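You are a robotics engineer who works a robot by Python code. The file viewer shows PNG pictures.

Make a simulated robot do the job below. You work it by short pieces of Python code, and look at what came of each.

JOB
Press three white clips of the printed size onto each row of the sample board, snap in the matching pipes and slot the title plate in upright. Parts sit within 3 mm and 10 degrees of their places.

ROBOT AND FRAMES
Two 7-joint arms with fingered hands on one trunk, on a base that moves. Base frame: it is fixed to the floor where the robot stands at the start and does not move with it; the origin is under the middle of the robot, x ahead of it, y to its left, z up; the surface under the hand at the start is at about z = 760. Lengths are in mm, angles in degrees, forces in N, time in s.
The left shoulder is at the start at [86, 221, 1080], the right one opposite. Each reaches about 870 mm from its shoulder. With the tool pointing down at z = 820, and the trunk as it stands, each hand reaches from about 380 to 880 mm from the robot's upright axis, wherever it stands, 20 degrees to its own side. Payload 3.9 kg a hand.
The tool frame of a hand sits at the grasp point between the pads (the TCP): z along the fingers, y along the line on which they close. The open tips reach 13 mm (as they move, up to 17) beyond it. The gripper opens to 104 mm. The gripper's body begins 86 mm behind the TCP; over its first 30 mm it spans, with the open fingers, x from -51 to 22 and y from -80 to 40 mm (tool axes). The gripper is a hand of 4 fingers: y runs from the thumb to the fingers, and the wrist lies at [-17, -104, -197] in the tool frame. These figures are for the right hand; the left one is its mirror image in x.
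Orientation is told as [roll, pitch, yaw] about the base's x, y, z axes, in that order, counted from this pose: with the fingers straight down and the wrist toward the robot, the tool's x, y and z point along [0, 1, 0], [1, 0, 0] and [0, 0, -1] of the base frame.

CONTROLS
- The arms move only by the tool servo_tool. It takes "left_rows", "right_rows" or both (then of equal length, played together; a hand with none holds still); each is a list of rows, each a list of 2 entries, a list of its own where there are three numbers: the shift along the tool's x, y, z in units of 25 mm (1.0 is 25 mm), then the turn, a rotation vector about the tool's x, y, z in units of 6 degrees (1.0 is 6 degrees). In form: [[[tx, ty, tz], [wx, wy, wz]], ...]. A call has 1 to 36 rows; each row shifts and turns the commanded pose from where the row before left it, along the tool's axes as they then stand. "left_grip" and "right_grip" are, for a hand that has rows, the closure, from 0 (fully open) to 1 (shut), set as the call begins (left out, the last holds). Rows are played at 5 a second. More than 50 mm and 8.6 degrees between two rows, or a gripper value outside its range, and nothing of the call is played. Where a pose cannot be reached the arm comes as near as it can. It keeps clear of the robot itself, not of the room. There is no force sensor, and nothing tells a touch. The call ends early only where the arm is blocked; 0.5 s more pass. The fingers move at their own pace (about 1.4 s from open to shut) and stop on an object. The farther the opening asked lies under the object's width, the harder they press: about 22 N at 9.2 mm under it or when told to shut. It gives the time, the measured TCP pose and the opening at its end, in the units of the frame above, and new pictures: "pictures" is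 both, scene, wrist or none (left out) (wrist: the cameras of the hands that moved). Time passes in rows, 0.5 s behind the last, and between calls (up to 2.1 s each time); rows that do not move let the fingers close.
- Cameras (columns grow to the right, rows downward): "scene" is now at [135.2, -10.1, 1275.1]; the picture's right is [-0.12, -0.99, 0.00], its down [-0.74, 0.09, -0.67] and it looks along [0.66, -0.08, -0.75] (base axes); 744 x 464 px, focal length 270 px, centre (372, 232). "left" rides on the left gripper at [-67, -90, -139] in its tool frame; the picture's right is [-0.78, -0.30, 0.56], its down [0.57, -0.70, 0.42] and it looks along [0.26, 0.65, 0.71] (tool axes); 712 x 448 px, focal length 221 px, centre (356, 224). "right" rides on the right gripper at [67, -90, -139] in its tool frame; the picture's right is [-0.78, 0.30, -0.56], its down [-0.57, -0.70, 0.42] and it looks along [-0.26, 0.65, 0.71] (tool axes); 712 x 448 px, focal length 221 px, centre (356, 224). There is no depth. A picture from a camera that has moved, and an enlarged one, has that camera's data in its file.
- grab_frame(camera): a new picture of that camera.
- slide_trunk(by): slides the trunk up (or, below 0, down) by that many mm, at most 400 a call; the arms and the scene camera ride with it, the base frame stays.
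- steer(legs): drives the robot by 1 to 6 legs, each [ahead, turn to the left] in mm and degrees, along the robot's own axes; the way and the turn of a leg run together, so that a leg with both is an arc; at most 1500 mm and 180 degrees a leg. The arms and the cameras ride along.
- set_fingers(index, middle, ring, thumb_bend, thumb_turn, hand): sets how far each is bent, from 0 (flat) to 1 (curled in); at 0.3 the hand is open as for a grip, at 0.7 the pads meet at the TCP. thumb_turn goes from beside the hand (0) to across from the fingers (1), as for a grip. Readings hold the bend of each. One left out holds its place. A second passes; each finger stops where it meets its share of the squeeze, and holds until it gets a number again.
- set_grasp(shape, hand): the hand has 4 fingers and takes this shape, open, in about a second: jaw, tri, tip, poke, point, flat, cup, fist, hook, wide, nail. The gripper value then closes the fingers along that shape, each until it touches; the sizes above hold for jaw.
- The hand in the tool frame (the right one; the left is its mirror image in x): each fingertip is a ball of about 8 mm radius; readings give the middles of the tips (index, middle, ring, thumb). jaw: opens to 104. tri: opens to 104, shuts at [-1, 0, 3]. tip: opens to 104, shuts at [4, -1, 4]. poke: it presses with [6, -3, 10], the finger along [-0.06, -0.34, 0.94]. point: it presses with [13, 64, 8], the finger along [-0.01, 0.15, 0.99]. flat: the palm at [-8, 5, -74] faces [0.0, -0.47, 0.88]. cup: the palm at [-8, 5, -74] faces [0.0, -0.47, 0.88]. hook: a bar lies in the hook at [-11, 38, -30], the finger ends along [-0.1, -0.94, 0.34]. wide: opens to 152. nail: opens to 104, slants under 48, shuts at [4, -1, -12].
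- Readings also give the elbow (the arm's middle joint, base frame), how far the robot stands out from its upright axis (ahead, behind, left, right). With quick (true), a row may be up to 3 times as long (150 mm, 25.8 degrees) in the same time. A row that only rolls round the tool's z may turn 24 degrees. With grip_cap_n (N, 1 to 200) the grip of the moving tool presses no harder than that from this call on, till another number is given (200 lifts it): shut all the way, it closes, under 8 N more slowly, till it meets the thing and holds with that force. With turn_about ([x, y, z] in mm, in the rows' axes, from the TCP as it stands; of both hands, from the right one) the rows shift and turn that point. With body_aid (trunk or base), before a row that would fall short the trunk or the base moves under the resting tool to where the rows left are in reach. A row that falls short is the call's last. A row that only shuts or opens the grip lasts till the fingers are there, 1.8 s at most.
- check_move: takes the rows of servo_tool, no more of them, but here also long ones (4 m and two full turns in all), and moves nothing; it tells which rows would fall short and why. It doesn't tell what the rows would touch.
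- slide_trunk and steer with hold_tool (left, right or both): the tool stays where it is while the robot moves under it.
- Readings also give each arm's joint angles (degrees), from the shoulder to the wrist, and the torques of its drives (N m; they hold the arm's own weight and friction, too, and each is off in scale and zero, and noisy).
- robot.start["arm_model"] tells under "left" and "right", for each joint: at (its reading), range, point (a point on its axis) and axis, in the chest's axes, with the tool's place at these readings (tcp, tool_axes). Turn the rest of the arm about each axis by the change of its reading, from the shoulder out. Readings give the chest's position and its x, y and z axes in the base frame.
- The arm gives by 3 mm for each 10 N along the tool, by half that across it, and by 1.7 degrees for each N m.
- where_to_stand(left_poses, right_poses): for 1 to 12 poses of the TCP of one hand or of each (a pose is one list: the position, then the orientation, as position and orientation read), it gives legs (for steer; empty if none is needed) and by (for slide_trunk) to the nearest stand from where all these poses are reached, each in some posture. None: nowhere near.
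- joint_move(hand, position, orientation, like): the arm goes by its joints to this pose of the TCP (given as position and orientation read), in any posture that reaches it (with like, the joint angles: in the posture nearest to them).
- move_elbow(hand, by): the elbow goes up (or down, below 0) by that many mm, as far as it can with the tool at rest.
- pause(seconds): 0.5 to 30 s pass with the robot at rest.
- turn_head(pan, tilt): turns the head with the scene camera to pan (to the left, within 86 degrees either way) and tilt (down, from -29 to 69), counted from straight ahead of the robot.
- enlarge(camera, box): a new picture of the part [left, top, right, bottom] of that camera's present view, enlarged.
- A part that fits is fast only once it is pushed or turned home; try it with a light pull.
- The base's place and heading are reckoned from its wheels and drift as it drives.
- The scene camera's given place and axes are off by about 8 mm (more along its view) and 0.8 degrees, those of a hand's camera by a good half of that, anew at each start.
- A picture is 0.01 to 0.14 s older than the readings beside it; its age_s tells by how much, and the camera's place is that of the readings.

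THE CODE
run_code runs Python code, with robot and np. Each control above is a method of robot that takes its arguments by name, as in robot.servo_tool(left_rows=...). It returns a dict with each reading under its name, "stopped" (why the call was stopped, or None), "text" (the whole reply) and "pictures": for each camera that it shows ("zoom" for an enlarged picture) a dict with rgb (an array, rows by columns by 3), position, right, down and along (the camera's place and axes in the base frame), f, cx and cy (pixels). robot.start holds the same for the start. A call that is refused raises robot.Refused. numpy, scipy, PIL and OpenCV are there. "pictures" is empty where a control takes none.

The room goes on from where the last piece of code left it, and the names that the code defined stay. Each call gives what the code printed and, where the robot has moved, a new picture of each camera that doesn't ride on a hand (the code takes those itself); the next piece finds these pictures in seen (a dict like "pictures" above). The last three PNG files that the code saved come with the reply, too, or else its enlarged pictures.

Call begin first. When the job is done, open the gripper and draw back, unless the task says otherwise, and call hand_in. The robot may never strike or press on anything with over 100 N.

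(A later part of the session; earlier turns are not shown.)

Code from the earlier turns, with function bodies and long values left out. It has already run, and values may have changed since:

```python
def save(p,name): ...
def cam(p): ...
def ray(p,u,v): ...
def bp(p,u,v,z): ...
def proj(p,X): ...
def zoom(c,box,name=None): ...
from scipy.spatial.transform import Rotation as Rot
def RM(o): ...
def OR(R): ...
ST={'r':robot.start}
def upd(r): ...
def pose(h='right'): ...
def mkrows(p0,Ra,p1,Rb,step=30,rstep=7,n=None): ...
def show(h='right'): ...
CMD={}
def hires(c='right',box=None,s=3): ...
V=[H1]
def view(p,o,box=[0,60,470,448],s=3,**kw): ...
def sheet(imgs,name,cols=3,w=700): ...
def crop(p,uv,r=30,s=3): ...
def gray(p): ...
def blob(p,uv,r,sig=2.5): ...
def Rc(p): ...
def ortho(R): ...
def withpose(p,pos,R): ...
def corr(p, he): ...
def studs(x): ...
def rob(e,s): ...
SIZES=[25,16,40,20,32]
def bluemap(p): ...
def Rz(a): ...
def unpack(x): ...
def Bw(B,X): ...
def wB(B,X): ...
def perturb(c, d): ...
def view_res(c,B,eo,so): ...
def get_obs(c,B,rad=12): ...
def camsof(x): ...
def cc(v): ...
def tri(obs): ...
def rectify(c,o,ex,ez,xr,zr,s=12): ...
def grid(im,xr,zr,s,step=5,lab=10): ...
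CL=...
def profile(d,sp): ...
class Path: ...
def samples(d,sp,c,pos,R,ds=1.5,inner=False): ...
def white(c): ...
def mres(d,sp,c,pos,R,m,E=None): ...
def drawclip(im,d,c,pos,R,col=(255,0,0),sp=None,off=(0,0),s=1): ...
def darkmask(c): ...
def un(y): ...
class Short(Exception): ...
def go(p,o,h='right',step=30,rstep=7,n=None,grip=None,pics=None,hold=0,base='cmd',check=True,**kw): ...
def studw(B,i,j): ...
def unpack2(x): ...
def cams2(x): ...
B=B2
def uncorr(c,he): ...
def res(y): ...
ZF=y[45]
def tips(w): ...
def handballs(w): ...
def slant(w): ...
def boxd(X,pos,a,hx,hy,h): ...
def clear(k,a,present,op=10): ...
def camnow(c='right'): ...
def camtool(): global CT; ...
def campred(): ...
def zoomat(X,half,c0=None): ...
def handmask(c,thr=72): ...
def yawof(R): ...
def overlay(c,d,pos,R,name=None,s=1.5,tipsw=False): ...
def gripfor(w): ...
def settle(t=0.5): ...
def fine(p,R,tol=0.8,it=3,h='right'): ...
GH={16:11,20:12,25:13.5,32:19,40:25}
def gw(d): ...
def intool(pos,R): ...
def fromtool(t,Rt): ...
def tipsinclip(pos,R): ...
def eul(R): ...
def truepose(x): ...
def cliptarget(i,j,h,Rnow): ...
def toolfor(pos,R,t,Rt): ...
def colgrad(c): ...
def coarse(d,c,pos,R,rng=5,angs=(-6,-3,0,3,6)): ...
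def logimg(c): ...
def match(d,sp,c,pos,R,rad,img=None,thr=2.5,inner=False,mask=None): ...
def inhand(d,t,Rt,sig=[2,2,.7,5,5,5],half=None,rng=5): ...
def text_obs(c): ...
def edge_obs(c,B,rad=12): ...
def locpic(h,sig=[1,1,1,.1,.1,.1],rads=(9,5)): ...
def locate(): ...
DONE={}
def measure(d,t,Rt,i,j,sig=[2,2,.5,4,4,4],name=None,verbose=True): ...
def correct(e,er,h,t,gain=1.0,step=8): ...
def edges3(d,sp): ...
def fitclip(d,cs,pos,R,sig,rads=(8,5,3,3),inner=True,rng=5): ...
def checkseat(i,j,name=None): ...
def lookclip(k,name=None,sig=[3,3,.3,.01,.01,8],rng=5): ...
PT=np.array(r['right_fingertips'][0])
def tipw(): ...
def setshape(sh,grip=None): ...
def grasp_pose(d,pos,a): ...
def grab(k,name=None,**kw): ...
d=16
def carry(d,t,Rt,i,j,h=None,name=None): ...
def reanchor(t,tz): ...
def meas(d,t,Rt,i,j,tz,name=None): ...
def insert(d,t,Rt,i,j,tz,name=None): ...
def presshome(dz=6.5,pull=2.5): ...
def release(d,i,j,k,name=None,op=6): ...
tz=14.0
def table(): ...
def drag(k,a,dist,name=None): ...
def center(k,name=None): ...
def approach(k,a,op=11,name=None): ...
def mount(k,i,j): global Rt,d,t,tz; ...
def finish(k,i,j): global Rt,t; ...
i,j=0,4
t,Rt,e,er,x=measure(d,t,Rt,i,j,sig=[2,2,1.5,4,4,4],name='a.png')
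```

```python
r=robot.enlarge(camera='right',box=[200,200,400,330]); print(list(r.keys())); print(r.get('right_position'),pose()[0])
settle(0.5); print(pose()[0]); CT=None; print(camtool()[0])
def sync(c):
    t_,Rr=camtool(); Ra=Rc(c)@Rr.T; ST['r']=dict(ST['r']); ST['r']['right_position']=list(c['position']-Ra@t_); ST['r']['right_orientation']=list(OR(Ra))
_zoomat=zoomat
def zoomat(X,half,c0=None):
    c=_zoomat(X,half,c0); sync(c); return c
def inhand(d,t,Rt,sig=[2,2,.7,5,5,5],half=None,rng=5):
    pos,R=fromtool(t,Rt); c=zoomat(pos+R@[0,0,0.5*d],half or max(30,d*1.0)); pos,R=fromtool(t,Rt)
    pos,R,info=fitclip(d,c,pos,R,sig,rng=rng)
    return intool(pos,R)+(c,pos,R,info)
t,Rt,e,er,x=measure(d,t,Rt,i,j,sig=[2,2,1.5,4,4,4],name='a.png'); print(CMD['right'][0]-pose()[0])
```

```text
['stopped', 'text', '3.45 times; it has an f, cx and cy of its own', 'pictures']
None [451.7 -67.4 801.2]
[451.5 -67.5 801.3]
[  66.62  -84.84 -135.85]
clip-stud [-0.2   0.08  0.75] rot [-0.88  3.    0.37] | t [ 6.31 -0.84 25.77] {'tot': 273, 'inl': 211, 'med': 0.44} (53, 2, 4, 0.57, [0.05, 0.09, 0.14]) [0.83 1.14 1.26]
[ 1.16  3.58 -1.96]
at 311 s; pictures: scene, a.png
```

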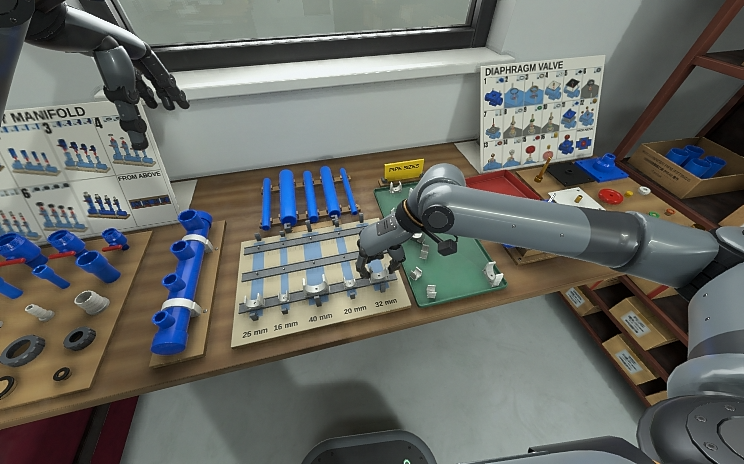

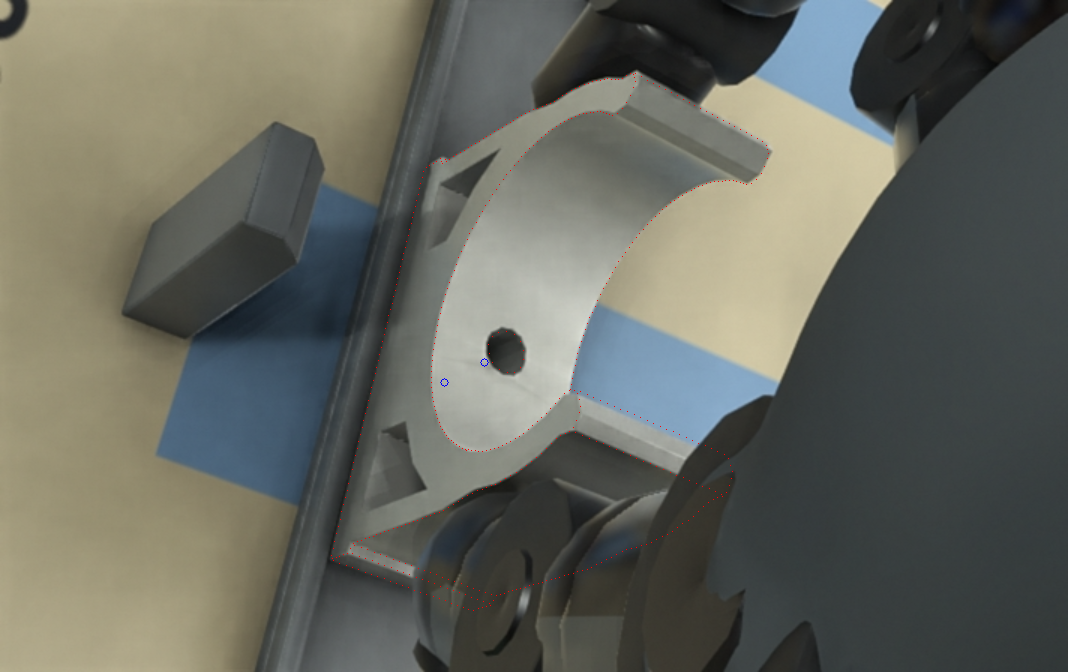

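```python
ts=[];Rs=[]
for v in V:
    c=cc(v); Ra=RM(v['r']['right_orientation']); ts.append(Ra.T@(c['position']-np.array(v['r']['right_position']))); Rs.append(Ra.T@Rc(c))
print(np.mean(ts,0),np.std(ts,0))
CT=(np.mean(ts,0),ortho(np.mean(Rs,0)))
go(CMD['right'][0]+B['R']@[-1.2,-1.2,0],CMD['right'][1],n=1,hold=3)
t,Rt,e,er,x=measure(d,t,Rt,i,j,sig=[2,2,1.5,4,4,4],name='a.png'); print(CMD['right'][0]-pose()[0])
if abs(er).max()<3.5:
    ok=presshome(5.5); print('fast',ok)
    if ok: release(d,i,j,11,'b.png')
```

```text
[  65.41  -85.26 -138.1 ] [0.66 0.58 0.99]
clip-stud [-0.   -0.5   0.57] rot [-0.91  0.45  0.79] | t [ 4.17 -0.54 23.36] {'tot': 271, 'inl': 212, 'med': 0.44} (51, 2, 4, 0.51, [0.05, 0.09, 0.14]) [-0.55  0.9   0.45]
[ 0.66  2.72 -0.11]
  before 799.4513221578214 -0.1 [13.86, 4.6, 8.09]
  pressed 797.5 -3.7 [10.9, 5.21, 4.94]
  pulled 799.6 1.4 [14.52, 5.14, 9.16]
fast False
at 316 s; pictures: scene, a.png
```

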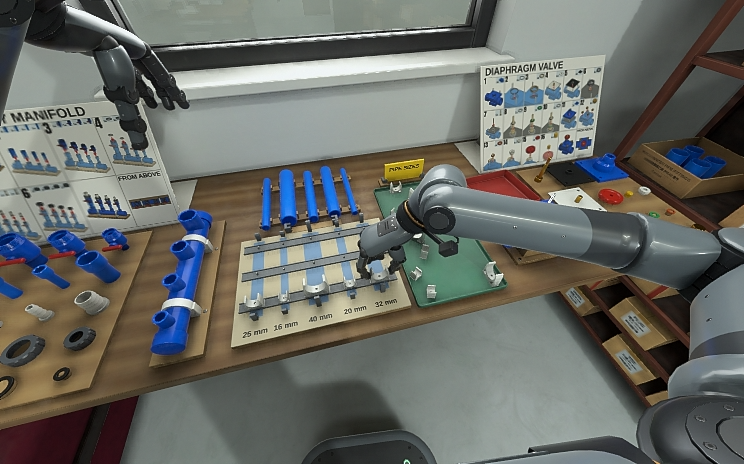

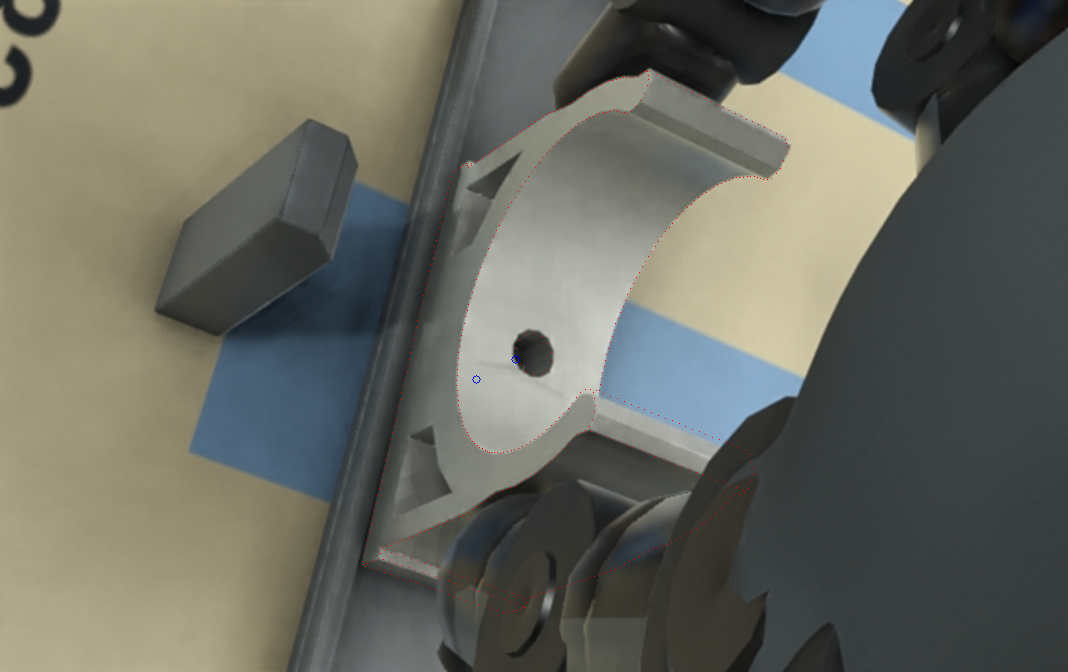

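```python
def seatz(i,j):
    d=SIZES[j]; x,hc,li=locate(); tp,tR=cliptarget(i,j,0,Rz(90)); c=perturb(zoomat(tp+[0,0,d*.5],max(30,d)),x)
    best=None
    for z0 in (0,2.5):
        o=fitclip(d,c,tp+[0,0,z0],tR,[.3,.3,2,2,2,2],rng=0)
        if best is None or o[2]['inl']/o[2]['tot']>best[2]['inl']/best[2]['tot']: best=o
    pos,R,info=best
    return (pos-tp)@B['R'],pose()[0][2]+x[2],info
def presshome(i,j,dz=6.0,pull=3.0):
    p,Ra=CMD['right']; tq=lambda: ST['r']['right_joint torques'][:3]
    e,z0,info=seatz(i,j); q0=tq(); print('  before',e,round(z0,1),round(p[2]-z0,1),q0)
    zseat=z0-max(e[2],0); off=np.clip(p[2]-z0,-1,1.5)
    go([p[0],p[1],zseat+off-dz],Ra,step=2,hold=3); q1=tq(); e1,z1,info=seatz(i,j); print('  pressed',e1,round(z1,1),round(CMD['right'][0][2]-z1,1),q1)
    go([p[0],p[1],z1+0.5+max(off,0)+pull],Ra,step=2,hold=3); q2=tq(); e2,z2,info=seatz(i,j); print('  pulled',e2,round(z2,1),round(CMD['right'][0][2]-z2,1),q2,info)
    ok=e2[2]<0.8 and abs(e2[2]-e1[2])<0.6 and z2-z1<1.6
    go([p[0],p[1],z2+off],Ra,step=2,hold=1); return ok
ok=presshome(i,j); print('fast',ok)
if ok: release(d,i,j,11,'b.png')
```

```text
before [-0.05 -0.07 -0.05] 799.5 0.1 [14.16, 4.54, 8.47]
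  pressed [-0.03 -0.15 -0.11] 798.9 -5.3 [10.55, 4.75, 4.13]
  pulled [-0.1  -0.18  0.11] 799.9 2.6 [15.75, 6.58, 10.58] {'tot': 276, 'inl': 199, 'med': 0.57}
fast True
seat (0, 4) [-0.44 -0.3   0.42] [-0.27  0.1   0.48] {'tot': 415, 'inl': 294, 'med': 0.57} (75, 4, 5, 0.61, [0.09, 0.08, 0.17])
at 323 s; pictures: scene, b.png
```

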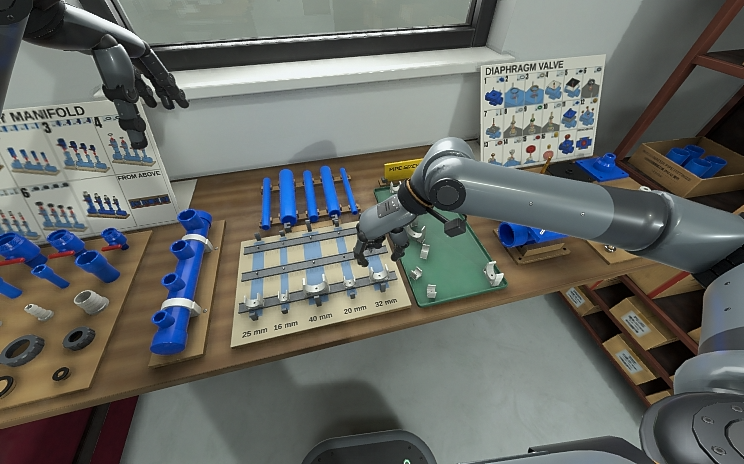

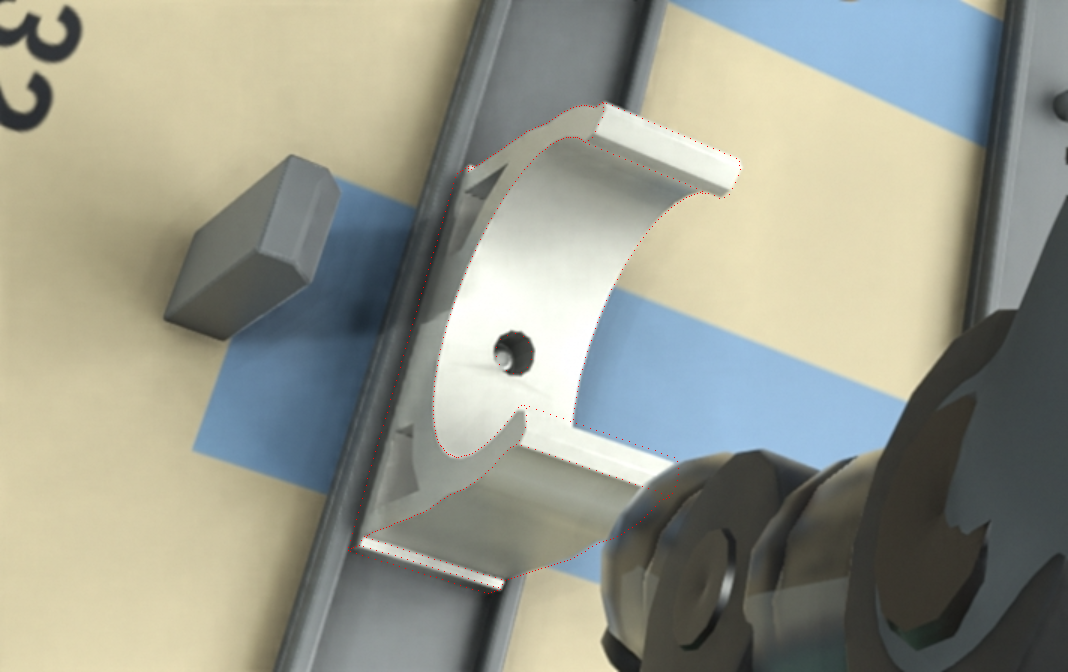

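```python
def meas(d,t,Rt,i,j,tz,name=None):
    return measure(d,reanchor(t,tz),Rt,i,j,sig=[2,2,.25,4,4,4],name=name)
def mount(k,i,j):
    global t,Rt,tz,d
    d=CL[k][0]; assert d==SIZES[j] and (i,j) not in DONE
    tz0=intool(np.array([CL[k][1],CL[k][2],ZF]),Rz(0))[0][2]-0.3
    t,Rt,info=grab(k,'a.png')
    if info['inl']<0.5*info['tot']: print('GRAB?'); return False
    t1=inhand(d,t,Rt,[2,2,2,4,4,4])[0][2]
    del CL[k]
    t,Rt,e,er,x=carry(d,t,Rt,i,j,name='a.png'); t2=inhand(d,t,Rt,[2,2,2,4,4,4])[0][2]
    tz=0.4*tz0+0.3*(t1-0.4)+0.3*(t2-0.4); print('tz',round(tz0,2),round(t1,2),round(t2,2),round(tz,2))
    return finish(k,i,j)
def finish(k,i,j):
    global t,Rt
    ok,t,Rt=insert(d,t,Rt,i,j,tz,'a.png')
    if not ok: return False
    ok=presshome(i,j); print('fast',ok)
    if not ok: return False
    im,e=release(d,i,j,k,'b.png'); return abs(e[2])<1.0
import inspect
def drag(k,a,dist,name=None,hy=None):
    d=CL[k][0]; CL[k][3]=a; p,Ra=CMD['right']
    if p[2]<875: go([p[0],p[1],880],Ra)
    Rg=RM([0,0,a if hy is None else hy])@Rot.from_euler('x',8,degrees=True).as_matrix(); cp=np.array([CL[k][1],CL[k][2],ZF])
    pt=cp-Rg@PT; go([pt[0],pt[1],880],Rg,step=35,rstep=8)
    if ST['r']['right_shape']!='point': setshape('point'); settle(1)
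    top=1.2*d+11
    go(pt+[0,0,top+15],Rg,step=20,hold=2); im,info=lookclip(k,name); assert info['inl']>0.55*info['tot']
    cp=np.array([CL[k][1],CL[k][2],ZF]); ax=Rz(CL[k][3])[:,0]
    go(CMD['right'][0]+(cp+[0,0,top]-tipw()),Rg,step=8,hold=2)
    for n in range(3):
        lookclip(k,name); cp=np.array([CL[k][1],CL[k][2],ZF]); e=cp+[0,0,top]-tipw()
        if abs(e).max()<1.2: break
        go(CMD['right'][0]+e*.6,Rg,n=1,hold=2)
    hh=0.338*d+8.3; e=cp+[0,0,hh]-tipw(); e[:2]*=.5
    go(CMD['right'][0]+e,Rg,step=4,hold=2); e=cp+[0,0,hh]-tipw(); print('  in',e@Rz(a))
    if abs(e[2])>1.2: go(CMD['right'][0]+[0,0,e[2]*.5],Rg,n=1,hold=1)
    im,info=lookclip(k,name); pos,R=np.array([CL[k][1],CL[k][2],ZF]),Rz(CL[k][3]); ns=int(np.ceil(abs(dist)/8)); play=(d/2-7)
    for n in range(ns):
        t,Rt=intool(pos+ax*play*(n==0)*np.sign(dist),R); ez=ZF+hh-tipw()[2]
        go(CMD['right'][0]-ax*dist/ns+[0,0,0.4*ez],Rg,step=3,hold=1)
        t,Rt,c,pos,R,info=inhand(d,t,Rt,[3,3,1,5,10,5]); print('  ',pos,eul(R),info,tipsinclip(pos,R)[0])
        if abs(eul(R)[1])>15: print('LEAN'); overlay(c,d,pos,R,name); return False
    a2=yawof(R); CL[k]=[d,pos[0],pos[1],a+(a2-a+90)%180-90]
    go(CMD['right'][0]+ax*np.sign(dist)*max(0.6,play*.7)+[0,0,0.9*d],Rg,step=3); go(CMD['right'][0]+[0,0,25],Rg,step=10,hold=1)
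    lookclip(k,name); go([CMD['right'][0][0],CMD['right'][0][1],875],Rg); return True
if drag(2,CL[2][3]+180,20,'a.png',hy=115):
    setshape('tip',gripfor(28)); print(approach(2,CL[2][3],name='b.png')); show()
```

```text
clip 2 [ 452.23 -150.53  766.82] 124.9 {'tot': 161, 'inl': 152, 'med': 0.15}
clip 2 [ 451.5  -151.25  766.75] 124.6 {'tot': 156, 'inl': 146, 'med': 0.14}
clip 2 [ 450.93 -149.3   766.87] 124.9 {'tot': 159, 'inl': 142, 'med': 0.16}
clip 2 [ 450.16 -150.02  766.82] 124.9 {'tot': 155, 'inl': 145, 'med': 0.15}
  in [0.5  0.14 0.45]
clip 2 [ 451.44 -151.33  766.8 ] 125.3 {'tot': 123, 'inl': 113, 'med': 0.16}
   [ 456.2  -156.39  767.15] [ -0.03  -0.07 126.07] {'tot': 133, 'inl': 122, 'med': 0.16} [ 0.63 -0.21 13.79]
   [ 458.6  -160.86  766.31] [  0.12   0.47 125.96] {'tot': 126, 'inl': 117, 'med': 0.17} [ 0.52 -0.01 13.25]
   [ 461.28 -168.12  765.93] [  0.38   0.82 126.6 ] {'tot': 127, 'inl': 115, 'med': 0.16} [ 0.66  0.09 13.04]
clip 2 [ 460.98 -168.25  766.78] 126.8 {'tot': 219, 'inl': 196, 'med': 0.19}
clear (np.float64(4.1), 'rim')
clip 2 [ 463.12 -166.95  766.92] 126.8 {'tot': 266, 'inl': 212, 'med': 0.26}
clip 2 [ 462.59 -167.28  766.5 ] 126.8 {'tot': 267, 'inl': 216, 'med': 0.28}
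clip 2 [ 462.02 -167.04  767.04] 126.9 {'tot': 234, 'inl': 204, 'med': 0.27}
  err [ 0.66 -0.84 -1.43]
True
t 347.3 right [np.float64(465.0708919688113), np.float64(-165.59436723436534), np.float64(782.7469427300168)] [np.float64(0.16034447253231995), np.float64(-0.1865757339014104), np.float64(112.93879844371644)] w 28.1 q [45.7, 68.9, -49.0, 111.9, 112.8, -74.1, -68.7] elb [238.3, -462.6, 1022.9]
at 347 s; pictures: scene, a.png, b.png
```

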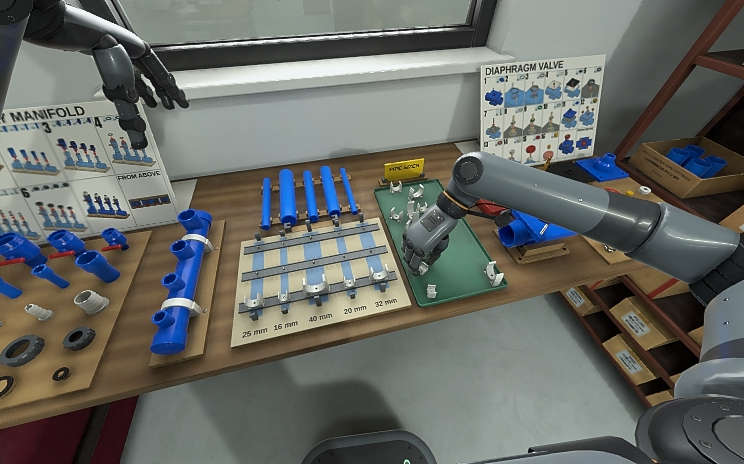

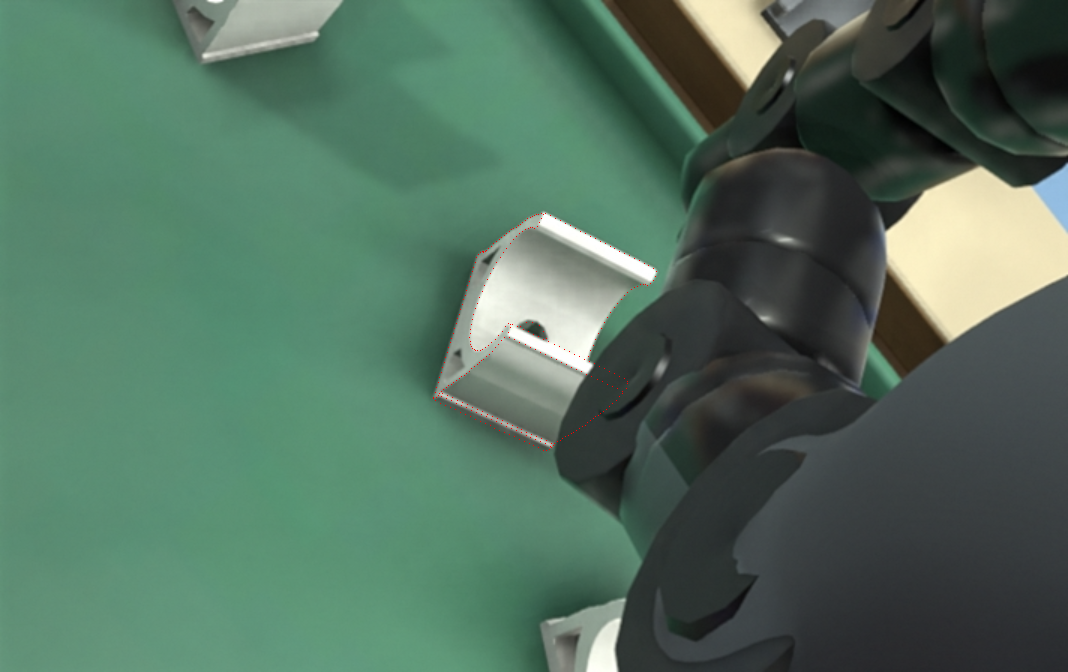

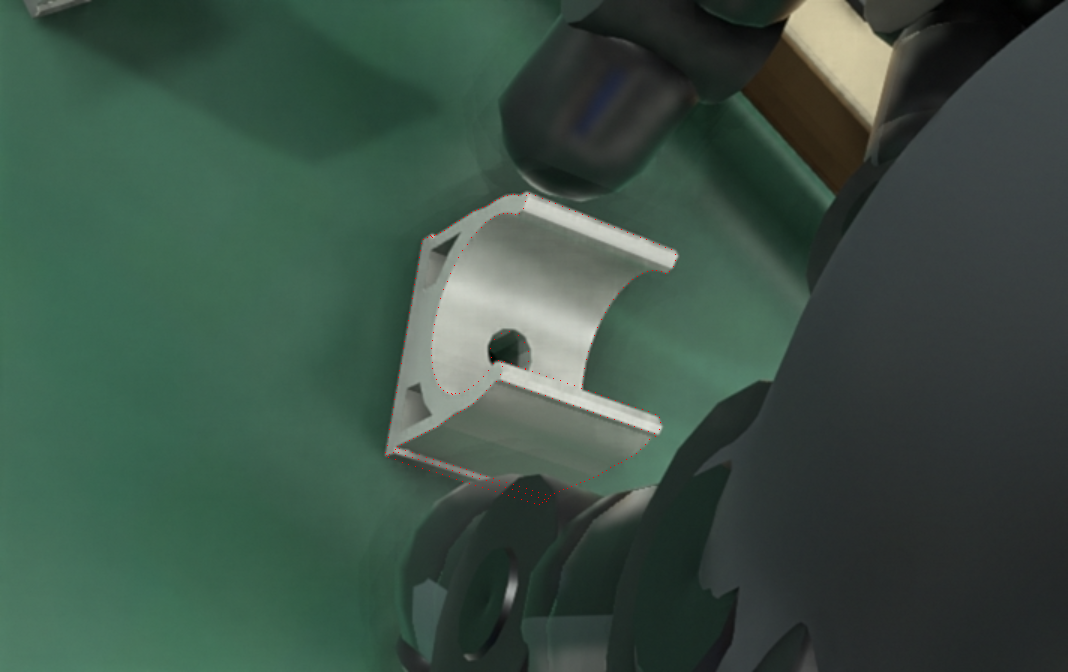

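```python
def show(h='right'):
    r=ST['r']
    print('t',r['time'],h,np.round(r[h+'_position'],1),np.round(r[h+'_orientation'],1),'w',r[h+'_gripper_width'],'q',r[h+'_joint angles'],'elb',r[h+'_elbow'])
go(CMD['right'][0]+[0,0,-0.8],CMD['right'][1],n=1,hold=2)
if center(2): print(mount(2,1,1))
```

```text
clip 2 [ 462.33 -168.89  766.35] 126.8 {'tot': 232, 'inl': 204, 'med': 0.38}
  err [ 0.43 -0.33  1.33]
clip 2 [ 462.58 -168.05  766.77] 126.8 {'tot': 235, 'inl': 207, 'med': 0.19}
  err [ 0.67 -0.48 -0.5 ]
w 13.4 [8.2, 13.2, 4.0] [-2.6, -15.0, 2.1]
closed [ 0.72 -1.93 15.15] [ -3.04  -0.33 136.44] {'tot': 260, 'inl': 72, 'med': 1.05}
lifted [ 3.01 -1.09 15.12] [ -0.21   0.5  130.74] {'tot': 225, 'inl': 167, 'med': 0.25} w 13.3 [[15.1, 0.5, 11.3], [-15.8, 1.6, 12.3]]
t 359.3 right [496.3 141.5 811.9] [ 0.2 -0.6 79.9] w 13.3 q [67.5, 31.6, -69.2, 103.1, 72.1, -54.0, 2.8] elb [357.3, -291.9, 1004.5]
clip-stud [-0.67 -0.71 20.83] rot [-0.21  0.09 -0.62] | t [ 3.06 -1.2  15.2 ] {'tot': 219, 'inl': 161, 'med': 0.27} (89, 4, 2, 0.27, [0.07, 0.07, 0.07]) [-0.34  0.92 -0.69]
tz 14.75 15.04 15.2 14.73
clip-stud [-0.87 -0.9  21.19] rot [-0.31  0.05 -0.65] | t [ 3.19 -1.43 14.84] {'tot': 282, 'inl': 169, 'med': 0.35} (88, 4, 2, 0.27, [0.07, 0.07, 0.07]) [-0.35  0.91 -0.68]
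clip-stud [-0.1  -0.03  9.63] rot [-0.34  0.47  1.44] | t [ 2.76 -1.41 14.81] {'tot': 206, 'inl': 162, 'med': 0.23} (90, 3, 0, 0.18, [0.08, 0.06, 0.07]) [ 0.33 -1.21  0.34]
clip-stud [-0.51 -0.78  6.55] rot [-0.34  0.49  0.63] | t [ 2.71 -1.4  14.8 ] {'tot': 192, 'inl': 156, 'med': 0.23} (90, 4, 0, 0.3, [0.08, 0.05, 0.07]) [-0.07  0.95  0.02]
clip-stud [ 0.64 -0.18  7.3 ] rot [-0.46  0.13  0.26] | t [ 2.71 -1.4  14.81] {'tot': 182, 'inl': 147, 'med': 0.22} (90, 3, 0, 0.18, [0.08, 0.05, 0.07]) [-0.3   0.73 -0.7 ]
clip-stud [-0.1  -0.03  7.08] rot [-0.5   0.12  0.13] | t [ 2.72 -1.41 14.82] {'tot': 207, 'inl': 158, 'med': 0.22} (90, 4, 0, 0.31, [0.08, 0.05, 0.07]) [ 0.67  0.48 -0.17]
clip-stud [-0.85  0.25  3.04] rot [-0.17 -0.14 -1.29] | t [ 3.03 -1.42 14.86] {'tot': 167, 'inl': 133, 'med': 0.21} (90, 4, 0, 0.36, [0.08, 0.05, 0.07]) [0.64 0.13 0.49]
clip-stud [-0.36  0.2   0.72] rot [-0.46  0.4  -1.44] | t [ 3.15 -1.6  14.84] {'tot': 192, 'inl': 128, 'med': 0.31} (87, 4, 0, 0.36, [0.08, 0.05, 0.07]) [-0.09  0.68  0.17]
  before [-0.17  0.29  0.68] 791.6 -0.6 [16.97, 1.88, 9.3]
  pressed [-0.21  0.17 -0.2 ] 790.4 -6.1 [13.67, 0.91, 4.59]
  pulled [-0.25  0.14 -0.02] 791.8 2.1 [19.71, 2.41, 12.05] {'tot': 195, 'inl': 134, 'med': 0.28}
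fast True
seat (1, 1) [-0.39 -0.01  0.16] [-0.1  -0.07 -1.36] {'tot': 286, 'inl': 213, 'med': 0.3} (94, 4, 3, 0.23, [0.1, 0.1, 0.09])
True
at 371 s; pictures: scene, a.png, b.png
```

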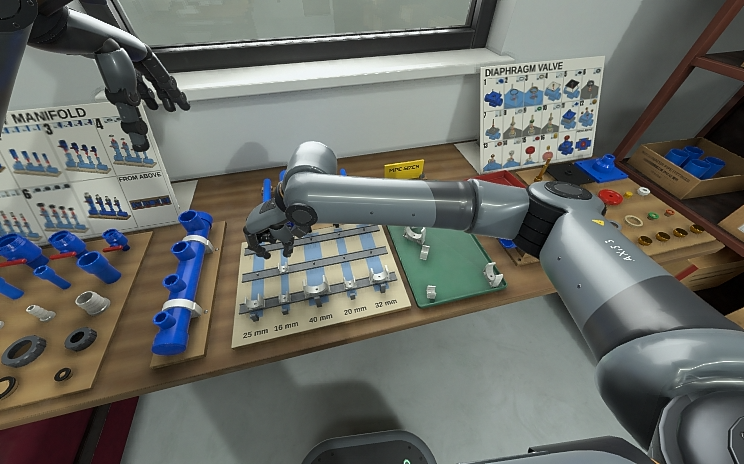

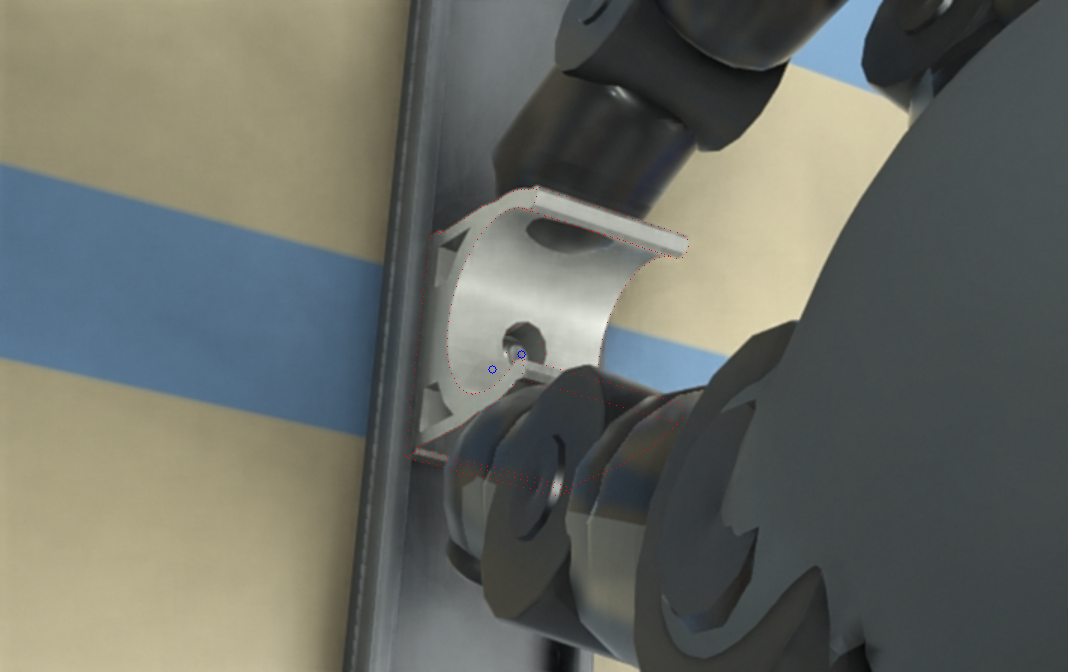

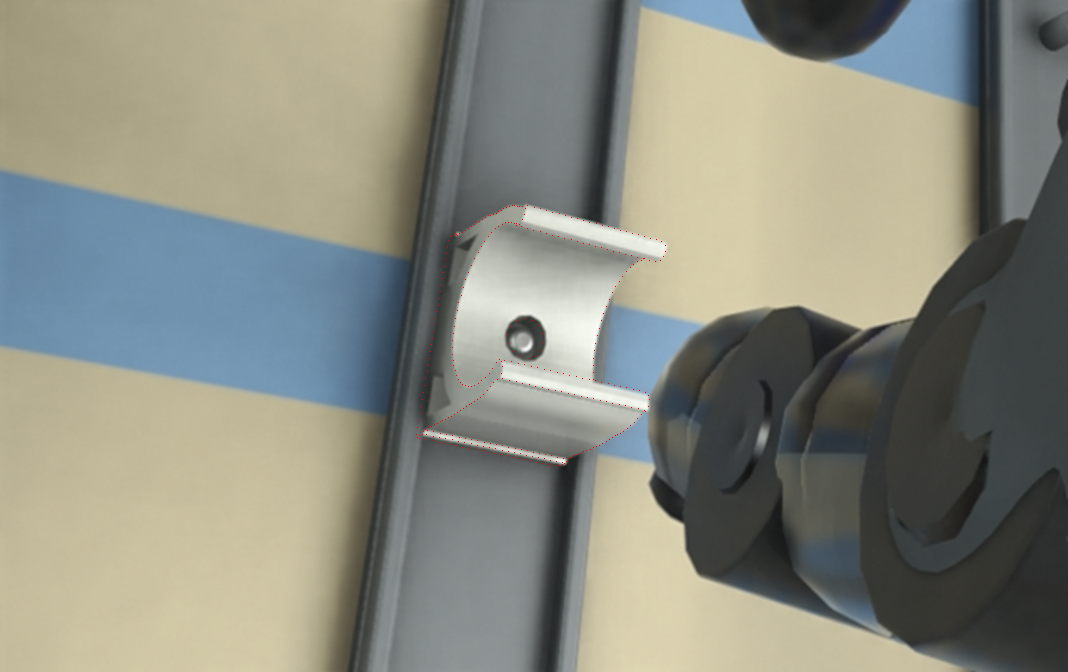

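```python
if drag(5,CL[5][3],17,'c.png',hy=50):
    setshape('tip',gripfor(33))
    if approach(5,CL[5][3],name='c.png'): show(); print(mount(5,1,3))
```

```text
clip 5 [ 505.87 -183.22  766.7 ] -24.0 {'tot': 212, 'inl': 201, 'med': 0.37}
clip 5 [ 505.65 -182.11  766.72] -23.9 {'tot': 195, 'inl': 183, 'med': 0.42}
  in [-1.37 -0.57  2.33]
clip 5 [ 507.62 -184.38  766.76] -24.2 {'tot': 170, 'inl': 147, 'med': 0.38}
   [ 503.79 -182.65  765.94] [ -0.15   0.3  -25.39] {'tot': 163, 'inl': 131, 'med': 0.3} [-2.68 -0.64 15.38]
   [ 498.73 -178.19  766.17] [ -0.11   0.24 -27.89] {'tot': 169, 'inl': 133, 'med': 0.36} [-2.64  0.06 15.53]
   [ 493.38 -177.14  766.5 ] [  0.12   0.23 -28.67] {'tot': 163, 'inl': 134, 'med': 0.37} [-2.57 -0.2  15.71]
clip 5 [ 495.47 -176.77  766.76] -29.1 {'tot': 260, 'inl': 218, 'med': 0.29}
clear (np.float64(5.8), 7)
clip 5 [ 494.01 -176.92  766.71] -29.2 {'tot': 320, 'inl': 258, 'med': 0.34}
clip 5 [ 493.52 -175.97  766.85] -29.1 {'tot': 294, 'inl': 249, 'med': 0.3}
clip 5 [ 495.54 -176.7   766.49] -28.9 {'tot': 256, 'inl': 214, 'med': 0.31}
  err [ 0.08  1.02 -0.88]
t 398.5 right [ 493.  -181.3  783.2] [ -0.   -0.3 -41.4] w 35.1 q [46.1, 61.9, -67.6, 131.7, 31.3, -102.8, 117.4] elb [254.6, -438.7, 994.3]
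w 20.8 [7.6, 15.9, 3.1] [-2.4, -16.8, 2.0]
closed [ 3.53 -0.94 16.42] [ -0.78   0.9  -21.74] {'tot': 235, 'inl': 197, 'med': 0.4}
lifted [ 4.42 -0.89 16.54] [ -0.35   0.08 -24.38] {'tot': 255, 'inl': 219, 'med': 0.38} w 20.4 [[16.9, -1.9, 13.5], [-17.8, -1.6, 14.5]]
t 409.6 right [517.    5.2 814.2] [ 0.2 -0.4 80.4] w 19.7 q [60.7, 52.3, -61.9, 112.8, 85.4, -55.1, -12.9] elb [313.7, -390.5, 1017.7]
clip-stud [-0.47 -0.97 21.34] rot [-0.19  0.16 -2.21] | t [ 4.82 -0.96 17.04] {'tot': 202, 'inl': 158, 'med': 0.32} (129, 6, 1, 0.44, [0.07, 0.04, 0.06]) [ 0.2  -0.24 -1.55]
tz 16.12 17.06 17.42 16.55
clip-stud [-0.6  -1.08 21.63] rot [-0.18  0.12 -2.28] | t [ 4.91 -1.1  16.75] {'tot': 194, 'inl': 158, 'med': 0.39} (129, 6, 1, 0.44, [0.07, 0.04, 0.06]) [ 0.21 -0.24 -1.55]
clip-stud [-0.07 -0.06 10.43] rot [-0.04  0.15 -0.5 ] | t [ 4.94 -1.12 16.72] {'tot': 203, 'inl': 170, 'med': 0.29} (120, 3, 1, 0.25, [0.07, 0.04, 0.06]) [-0.54  0.82 -1.3 ]
clip-stud [-0.84  0.38  8.16] rot [-0.02  0.16 -0.49] | t [ 4.94 -1.1  16.73] {'tot': 194, 'inl': 171, 'med': 0.29} (120, 4, 1, 0.33, [0.07, 0.03, 0.05]) [-0.94  0.15  0.3 ]
clip-stud [-0.08 -0.49  7.9 ] rot [-0.03  0.12 -0.52] | t [ 4.94 -1.1  16.73] {'tot': 207, 'inl': 172, 'med': 0.3} (118, 3, 1, 0.25, [0.07, 0.03, 0.05]) [-1.01 -1.02 -0.49]
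clip-stud [-0.54 -0.05  3.88] rot [-0.34  2.06 -0.52] | t [ 5.46 -1.46 16.7 ] {'tot': 209, 'inl': 173, 'med': 0.37} (115, 4, 0, 0.35, [0.08, 0.03, 0.06]) [-0.11  0.47 -0.05]
clip-stud [-0.43  0.12  1.04] rot [ 0.46  0.83 -0.39] | t [ 5.18 -1.08 16.71] {'tot': 162, 'inl': 124, 'med': 0.5} (112, 4, 0, 0.34, [0.08, 0.03, 0.06]) [ 0.55  0.36 -0.05]
  before [-0.23  0.23  0.59] 793.7 -1.1 [16.12, 3.9, 8.42]
  pressed [-0.23  0.14  0.02] 792.7 -6.5 [11.88, 4.01, 3.9]
  pulled [-0.11  0.22 -0.19] 794.3 1.9 [19.36, 4.69, 11.96] {'tot': 246, 'inl': 155, 'med': 0.46}
fast True
seat (1, 3) [-0.33 -0.09  0.17] [-0.15 -0.28 -0.42] {'tot': 308, 'inl': 232, 'med': 0.35} (145, 4, 2, 0.25, [0.09, 0.05, 0.07])
True
at 421 s; pictures: scene, c.png, a.png, b.png
```

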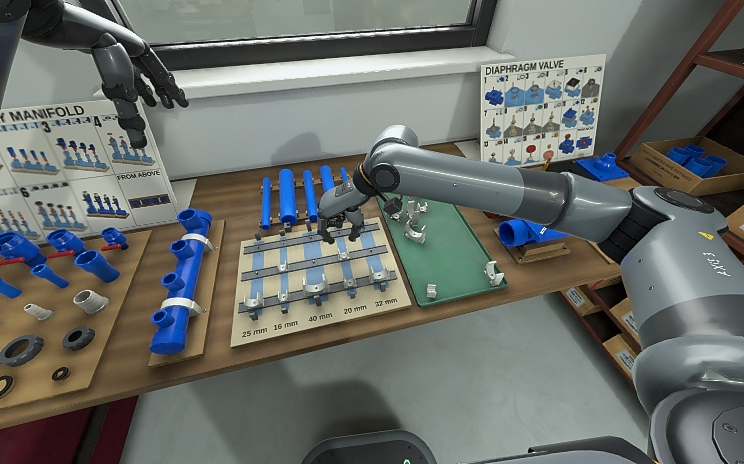

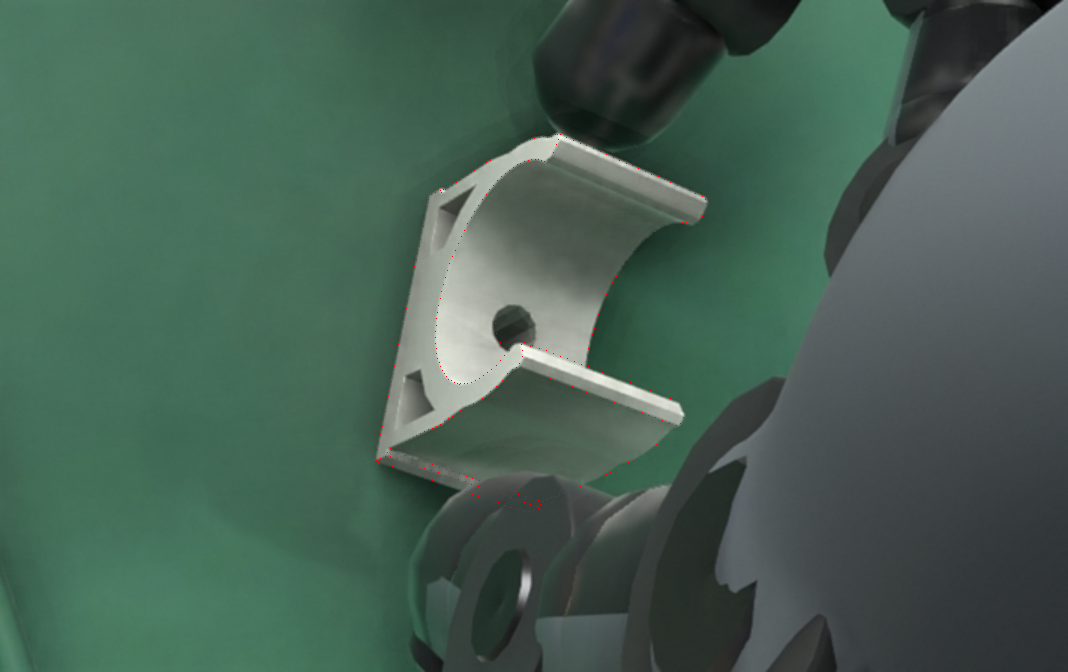

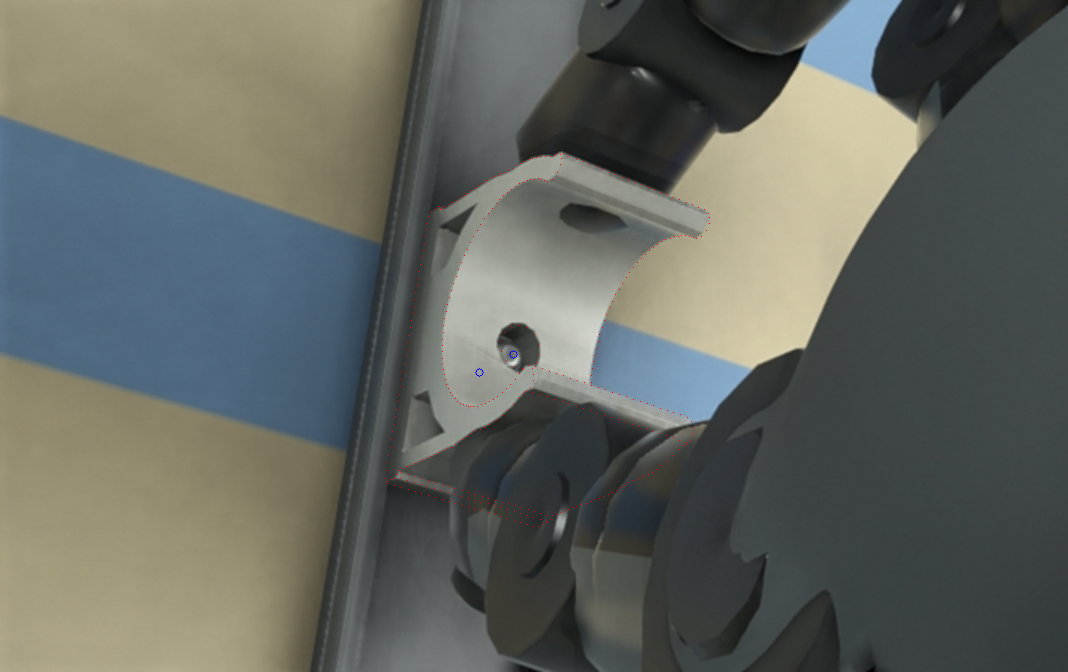

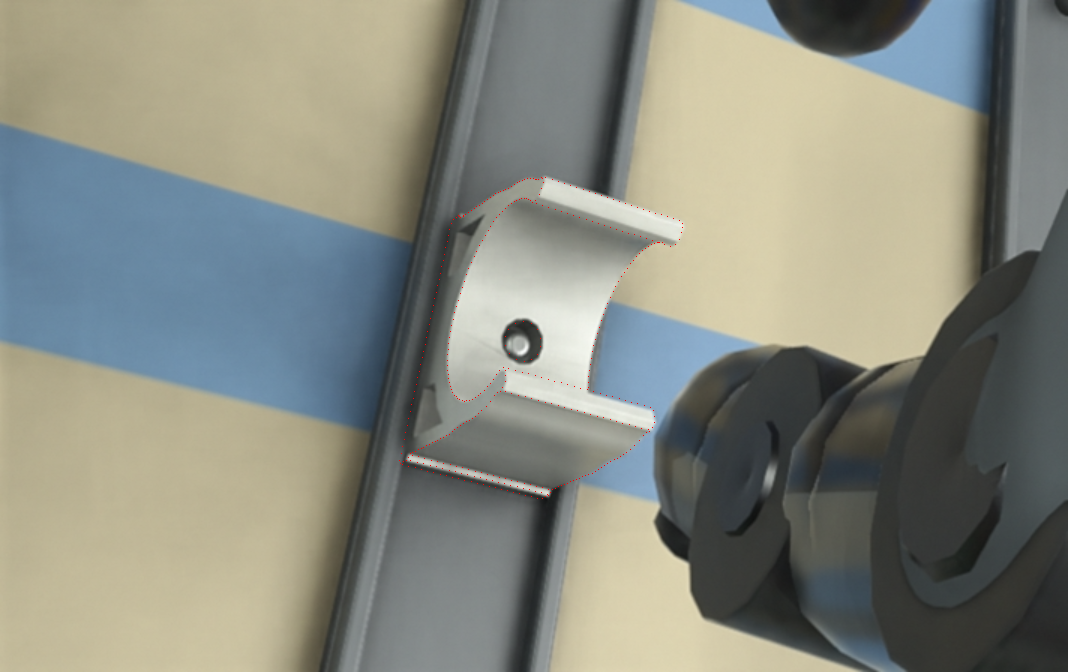

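```python
if approach(7,CL[7][3],name='c.png'): show(); print(mount(7,1,2))
```

```text
clear (np.float64(5.8), 9)
clip 7 [ 559.38 -171.6   766.05] 52.0 {'tot': 469, 'inl': 360, 'med': 0.45}
clip 7 [ 559.57 -170.8   766.9 ] 52.1 {'tot': 468, 'inl': 368, 'med': 0.56}
clip 7 [ 559.66 -170.18  766.42] 52.0 {'tot': 388, 'inl': 319, 'med': 0.42}
  err [-0.31  1.05 -0.05]
t 427.1 right [ 564.6 -173.2  795.4] [-0.3  0.3 43.5] w 56.8 q [47.2, 74.2, -58.5, 118.0, 69.5, -45.0, 13.9] elb [226.1, -474.9, 1043.2]
w 40.7 [9.2, 29.2, 4.1] [-2.9, -30.4, 2.1]
closed [ 4.57 -1.55 28.93] [-0.62 -0.17 54.73] {'tot': 390, 'inl': 303, 'med': 0.39}
lifted [ 5.14 -1.44 29.33] [-0.38 -0.2  53.59] {'tot': 372, 'inl': 296, 'med': 0.43} w 40.9 [[31.1, -1.4, 24.9], [-29.6, -1.0, 26.3]]
t 436.4 right [507.2  75.9 825.9] [-0.1  0.7 87.6] w 40.9 q [67.1, 40.8, -64.6, 106.0, 85.9, -57.9, -14.2] elb [349.9, -337.2, 1019.7]
clip-stud [-0.22 -0.95 20.87] rot [-0.38  0.11 -0.21] | t [ 5.07 -1.4  29.57] {'tot': 368, 'inl': 311, 'med': 0.4} (113, 4, 1, 0.51, [0.09, 0.05, 0.07]) [ 0.9  -0.74  0.79]
tz 28.28 29.68 29.69 28.88
clip-stud [-0.38 -1.09 21.27] rot [-0.34  0.12 -0.27] | t [ 5.2  -1.57 29.16] {'tot': 373, 'inl': 316, 'med': 0.41} (113, 3, 1, 0.41, [0.09, 0.05, 0.07]) [ 0.9  -0.74  0.78]
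clip-stud [ 1.04 -0.28 11.07] rot [-0.31  0.1  -0.31] | t [ 5.21 -1.58 29.18] {'tot': 352, 'inl': 297, 'med': 0.43} (112, 2, 1, 0.16, [0.09, 0.05, 0.06]) [ 0.07 -0.65 -0.4 ]
clip-stud [ 0.03 -0.96  9.67] rot [-0.32  0.15 -0.31] | t [ 5.22 -1.57 29.18] {'tot': 366, 'inl': 318, 'med': 0.41} (113, 3, 1, 0.37, [0.08, 0.05, 0.06]) [-0.06  0.76  0.69]
clip-stud [0.51 0.06 9.5 ] rot [-0.36  0.15 -0.33] | t [ 5.22 -1.57 29.18] {'tot': 378, 'inl': 321, 'med': 0.41} (112, 2, 1, 0.16, [0.08, 0.05, 0.06]) [-0.56  0.38  0.07]
clip-stud [-0.49 -0.11  5.9 ] rot [-0.42  0.77 -0.36] | t [ 5.56 -1.7  29.21] {'tot': 365, 'inl': 316, 'med': 0.41} (111, 3, 1, 0.32, [0.08, 0.04, 0.06]) [-0.08 -0.06  1.28]
clip-stud [-0.4  -0.18  1.14] rot [-0.31  0.53 -0.36] | t [ 5.51 -1.68 29.17] {'tot': 365, 'inl': 304, 'med': 0.44} (108, 3, 1, 0.23, [0.08, 0.04, 0.06]) [-0.23  0.52 -1.04]
  before [-0.21  0.02  0.58] 806.3 0.0 [17.05, 3.09, 8.97]
  pressed [ 0.21  0.33 -0.4 ] 805.6 -5.9 [14.12, 2.12, 5.27]
  pulled [ 0.11  0.25 -0.22] 806.5 2.7 [19.35, 1.93, 11.19] {'tot': 369, 'inl': 278, 'med': 0.52}
fast True
seat (1, 2) [-0.35 -0.11  0.37] [-0.18 -0.21 -0.37] {'tot': 482, 'inl': 394, 'med': 0.53} (130, 5, 4, 0.35, [0.11, 0.08, 0.08])
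True
at 448 s; pictures: scene, c.png, a.png, b.png
```

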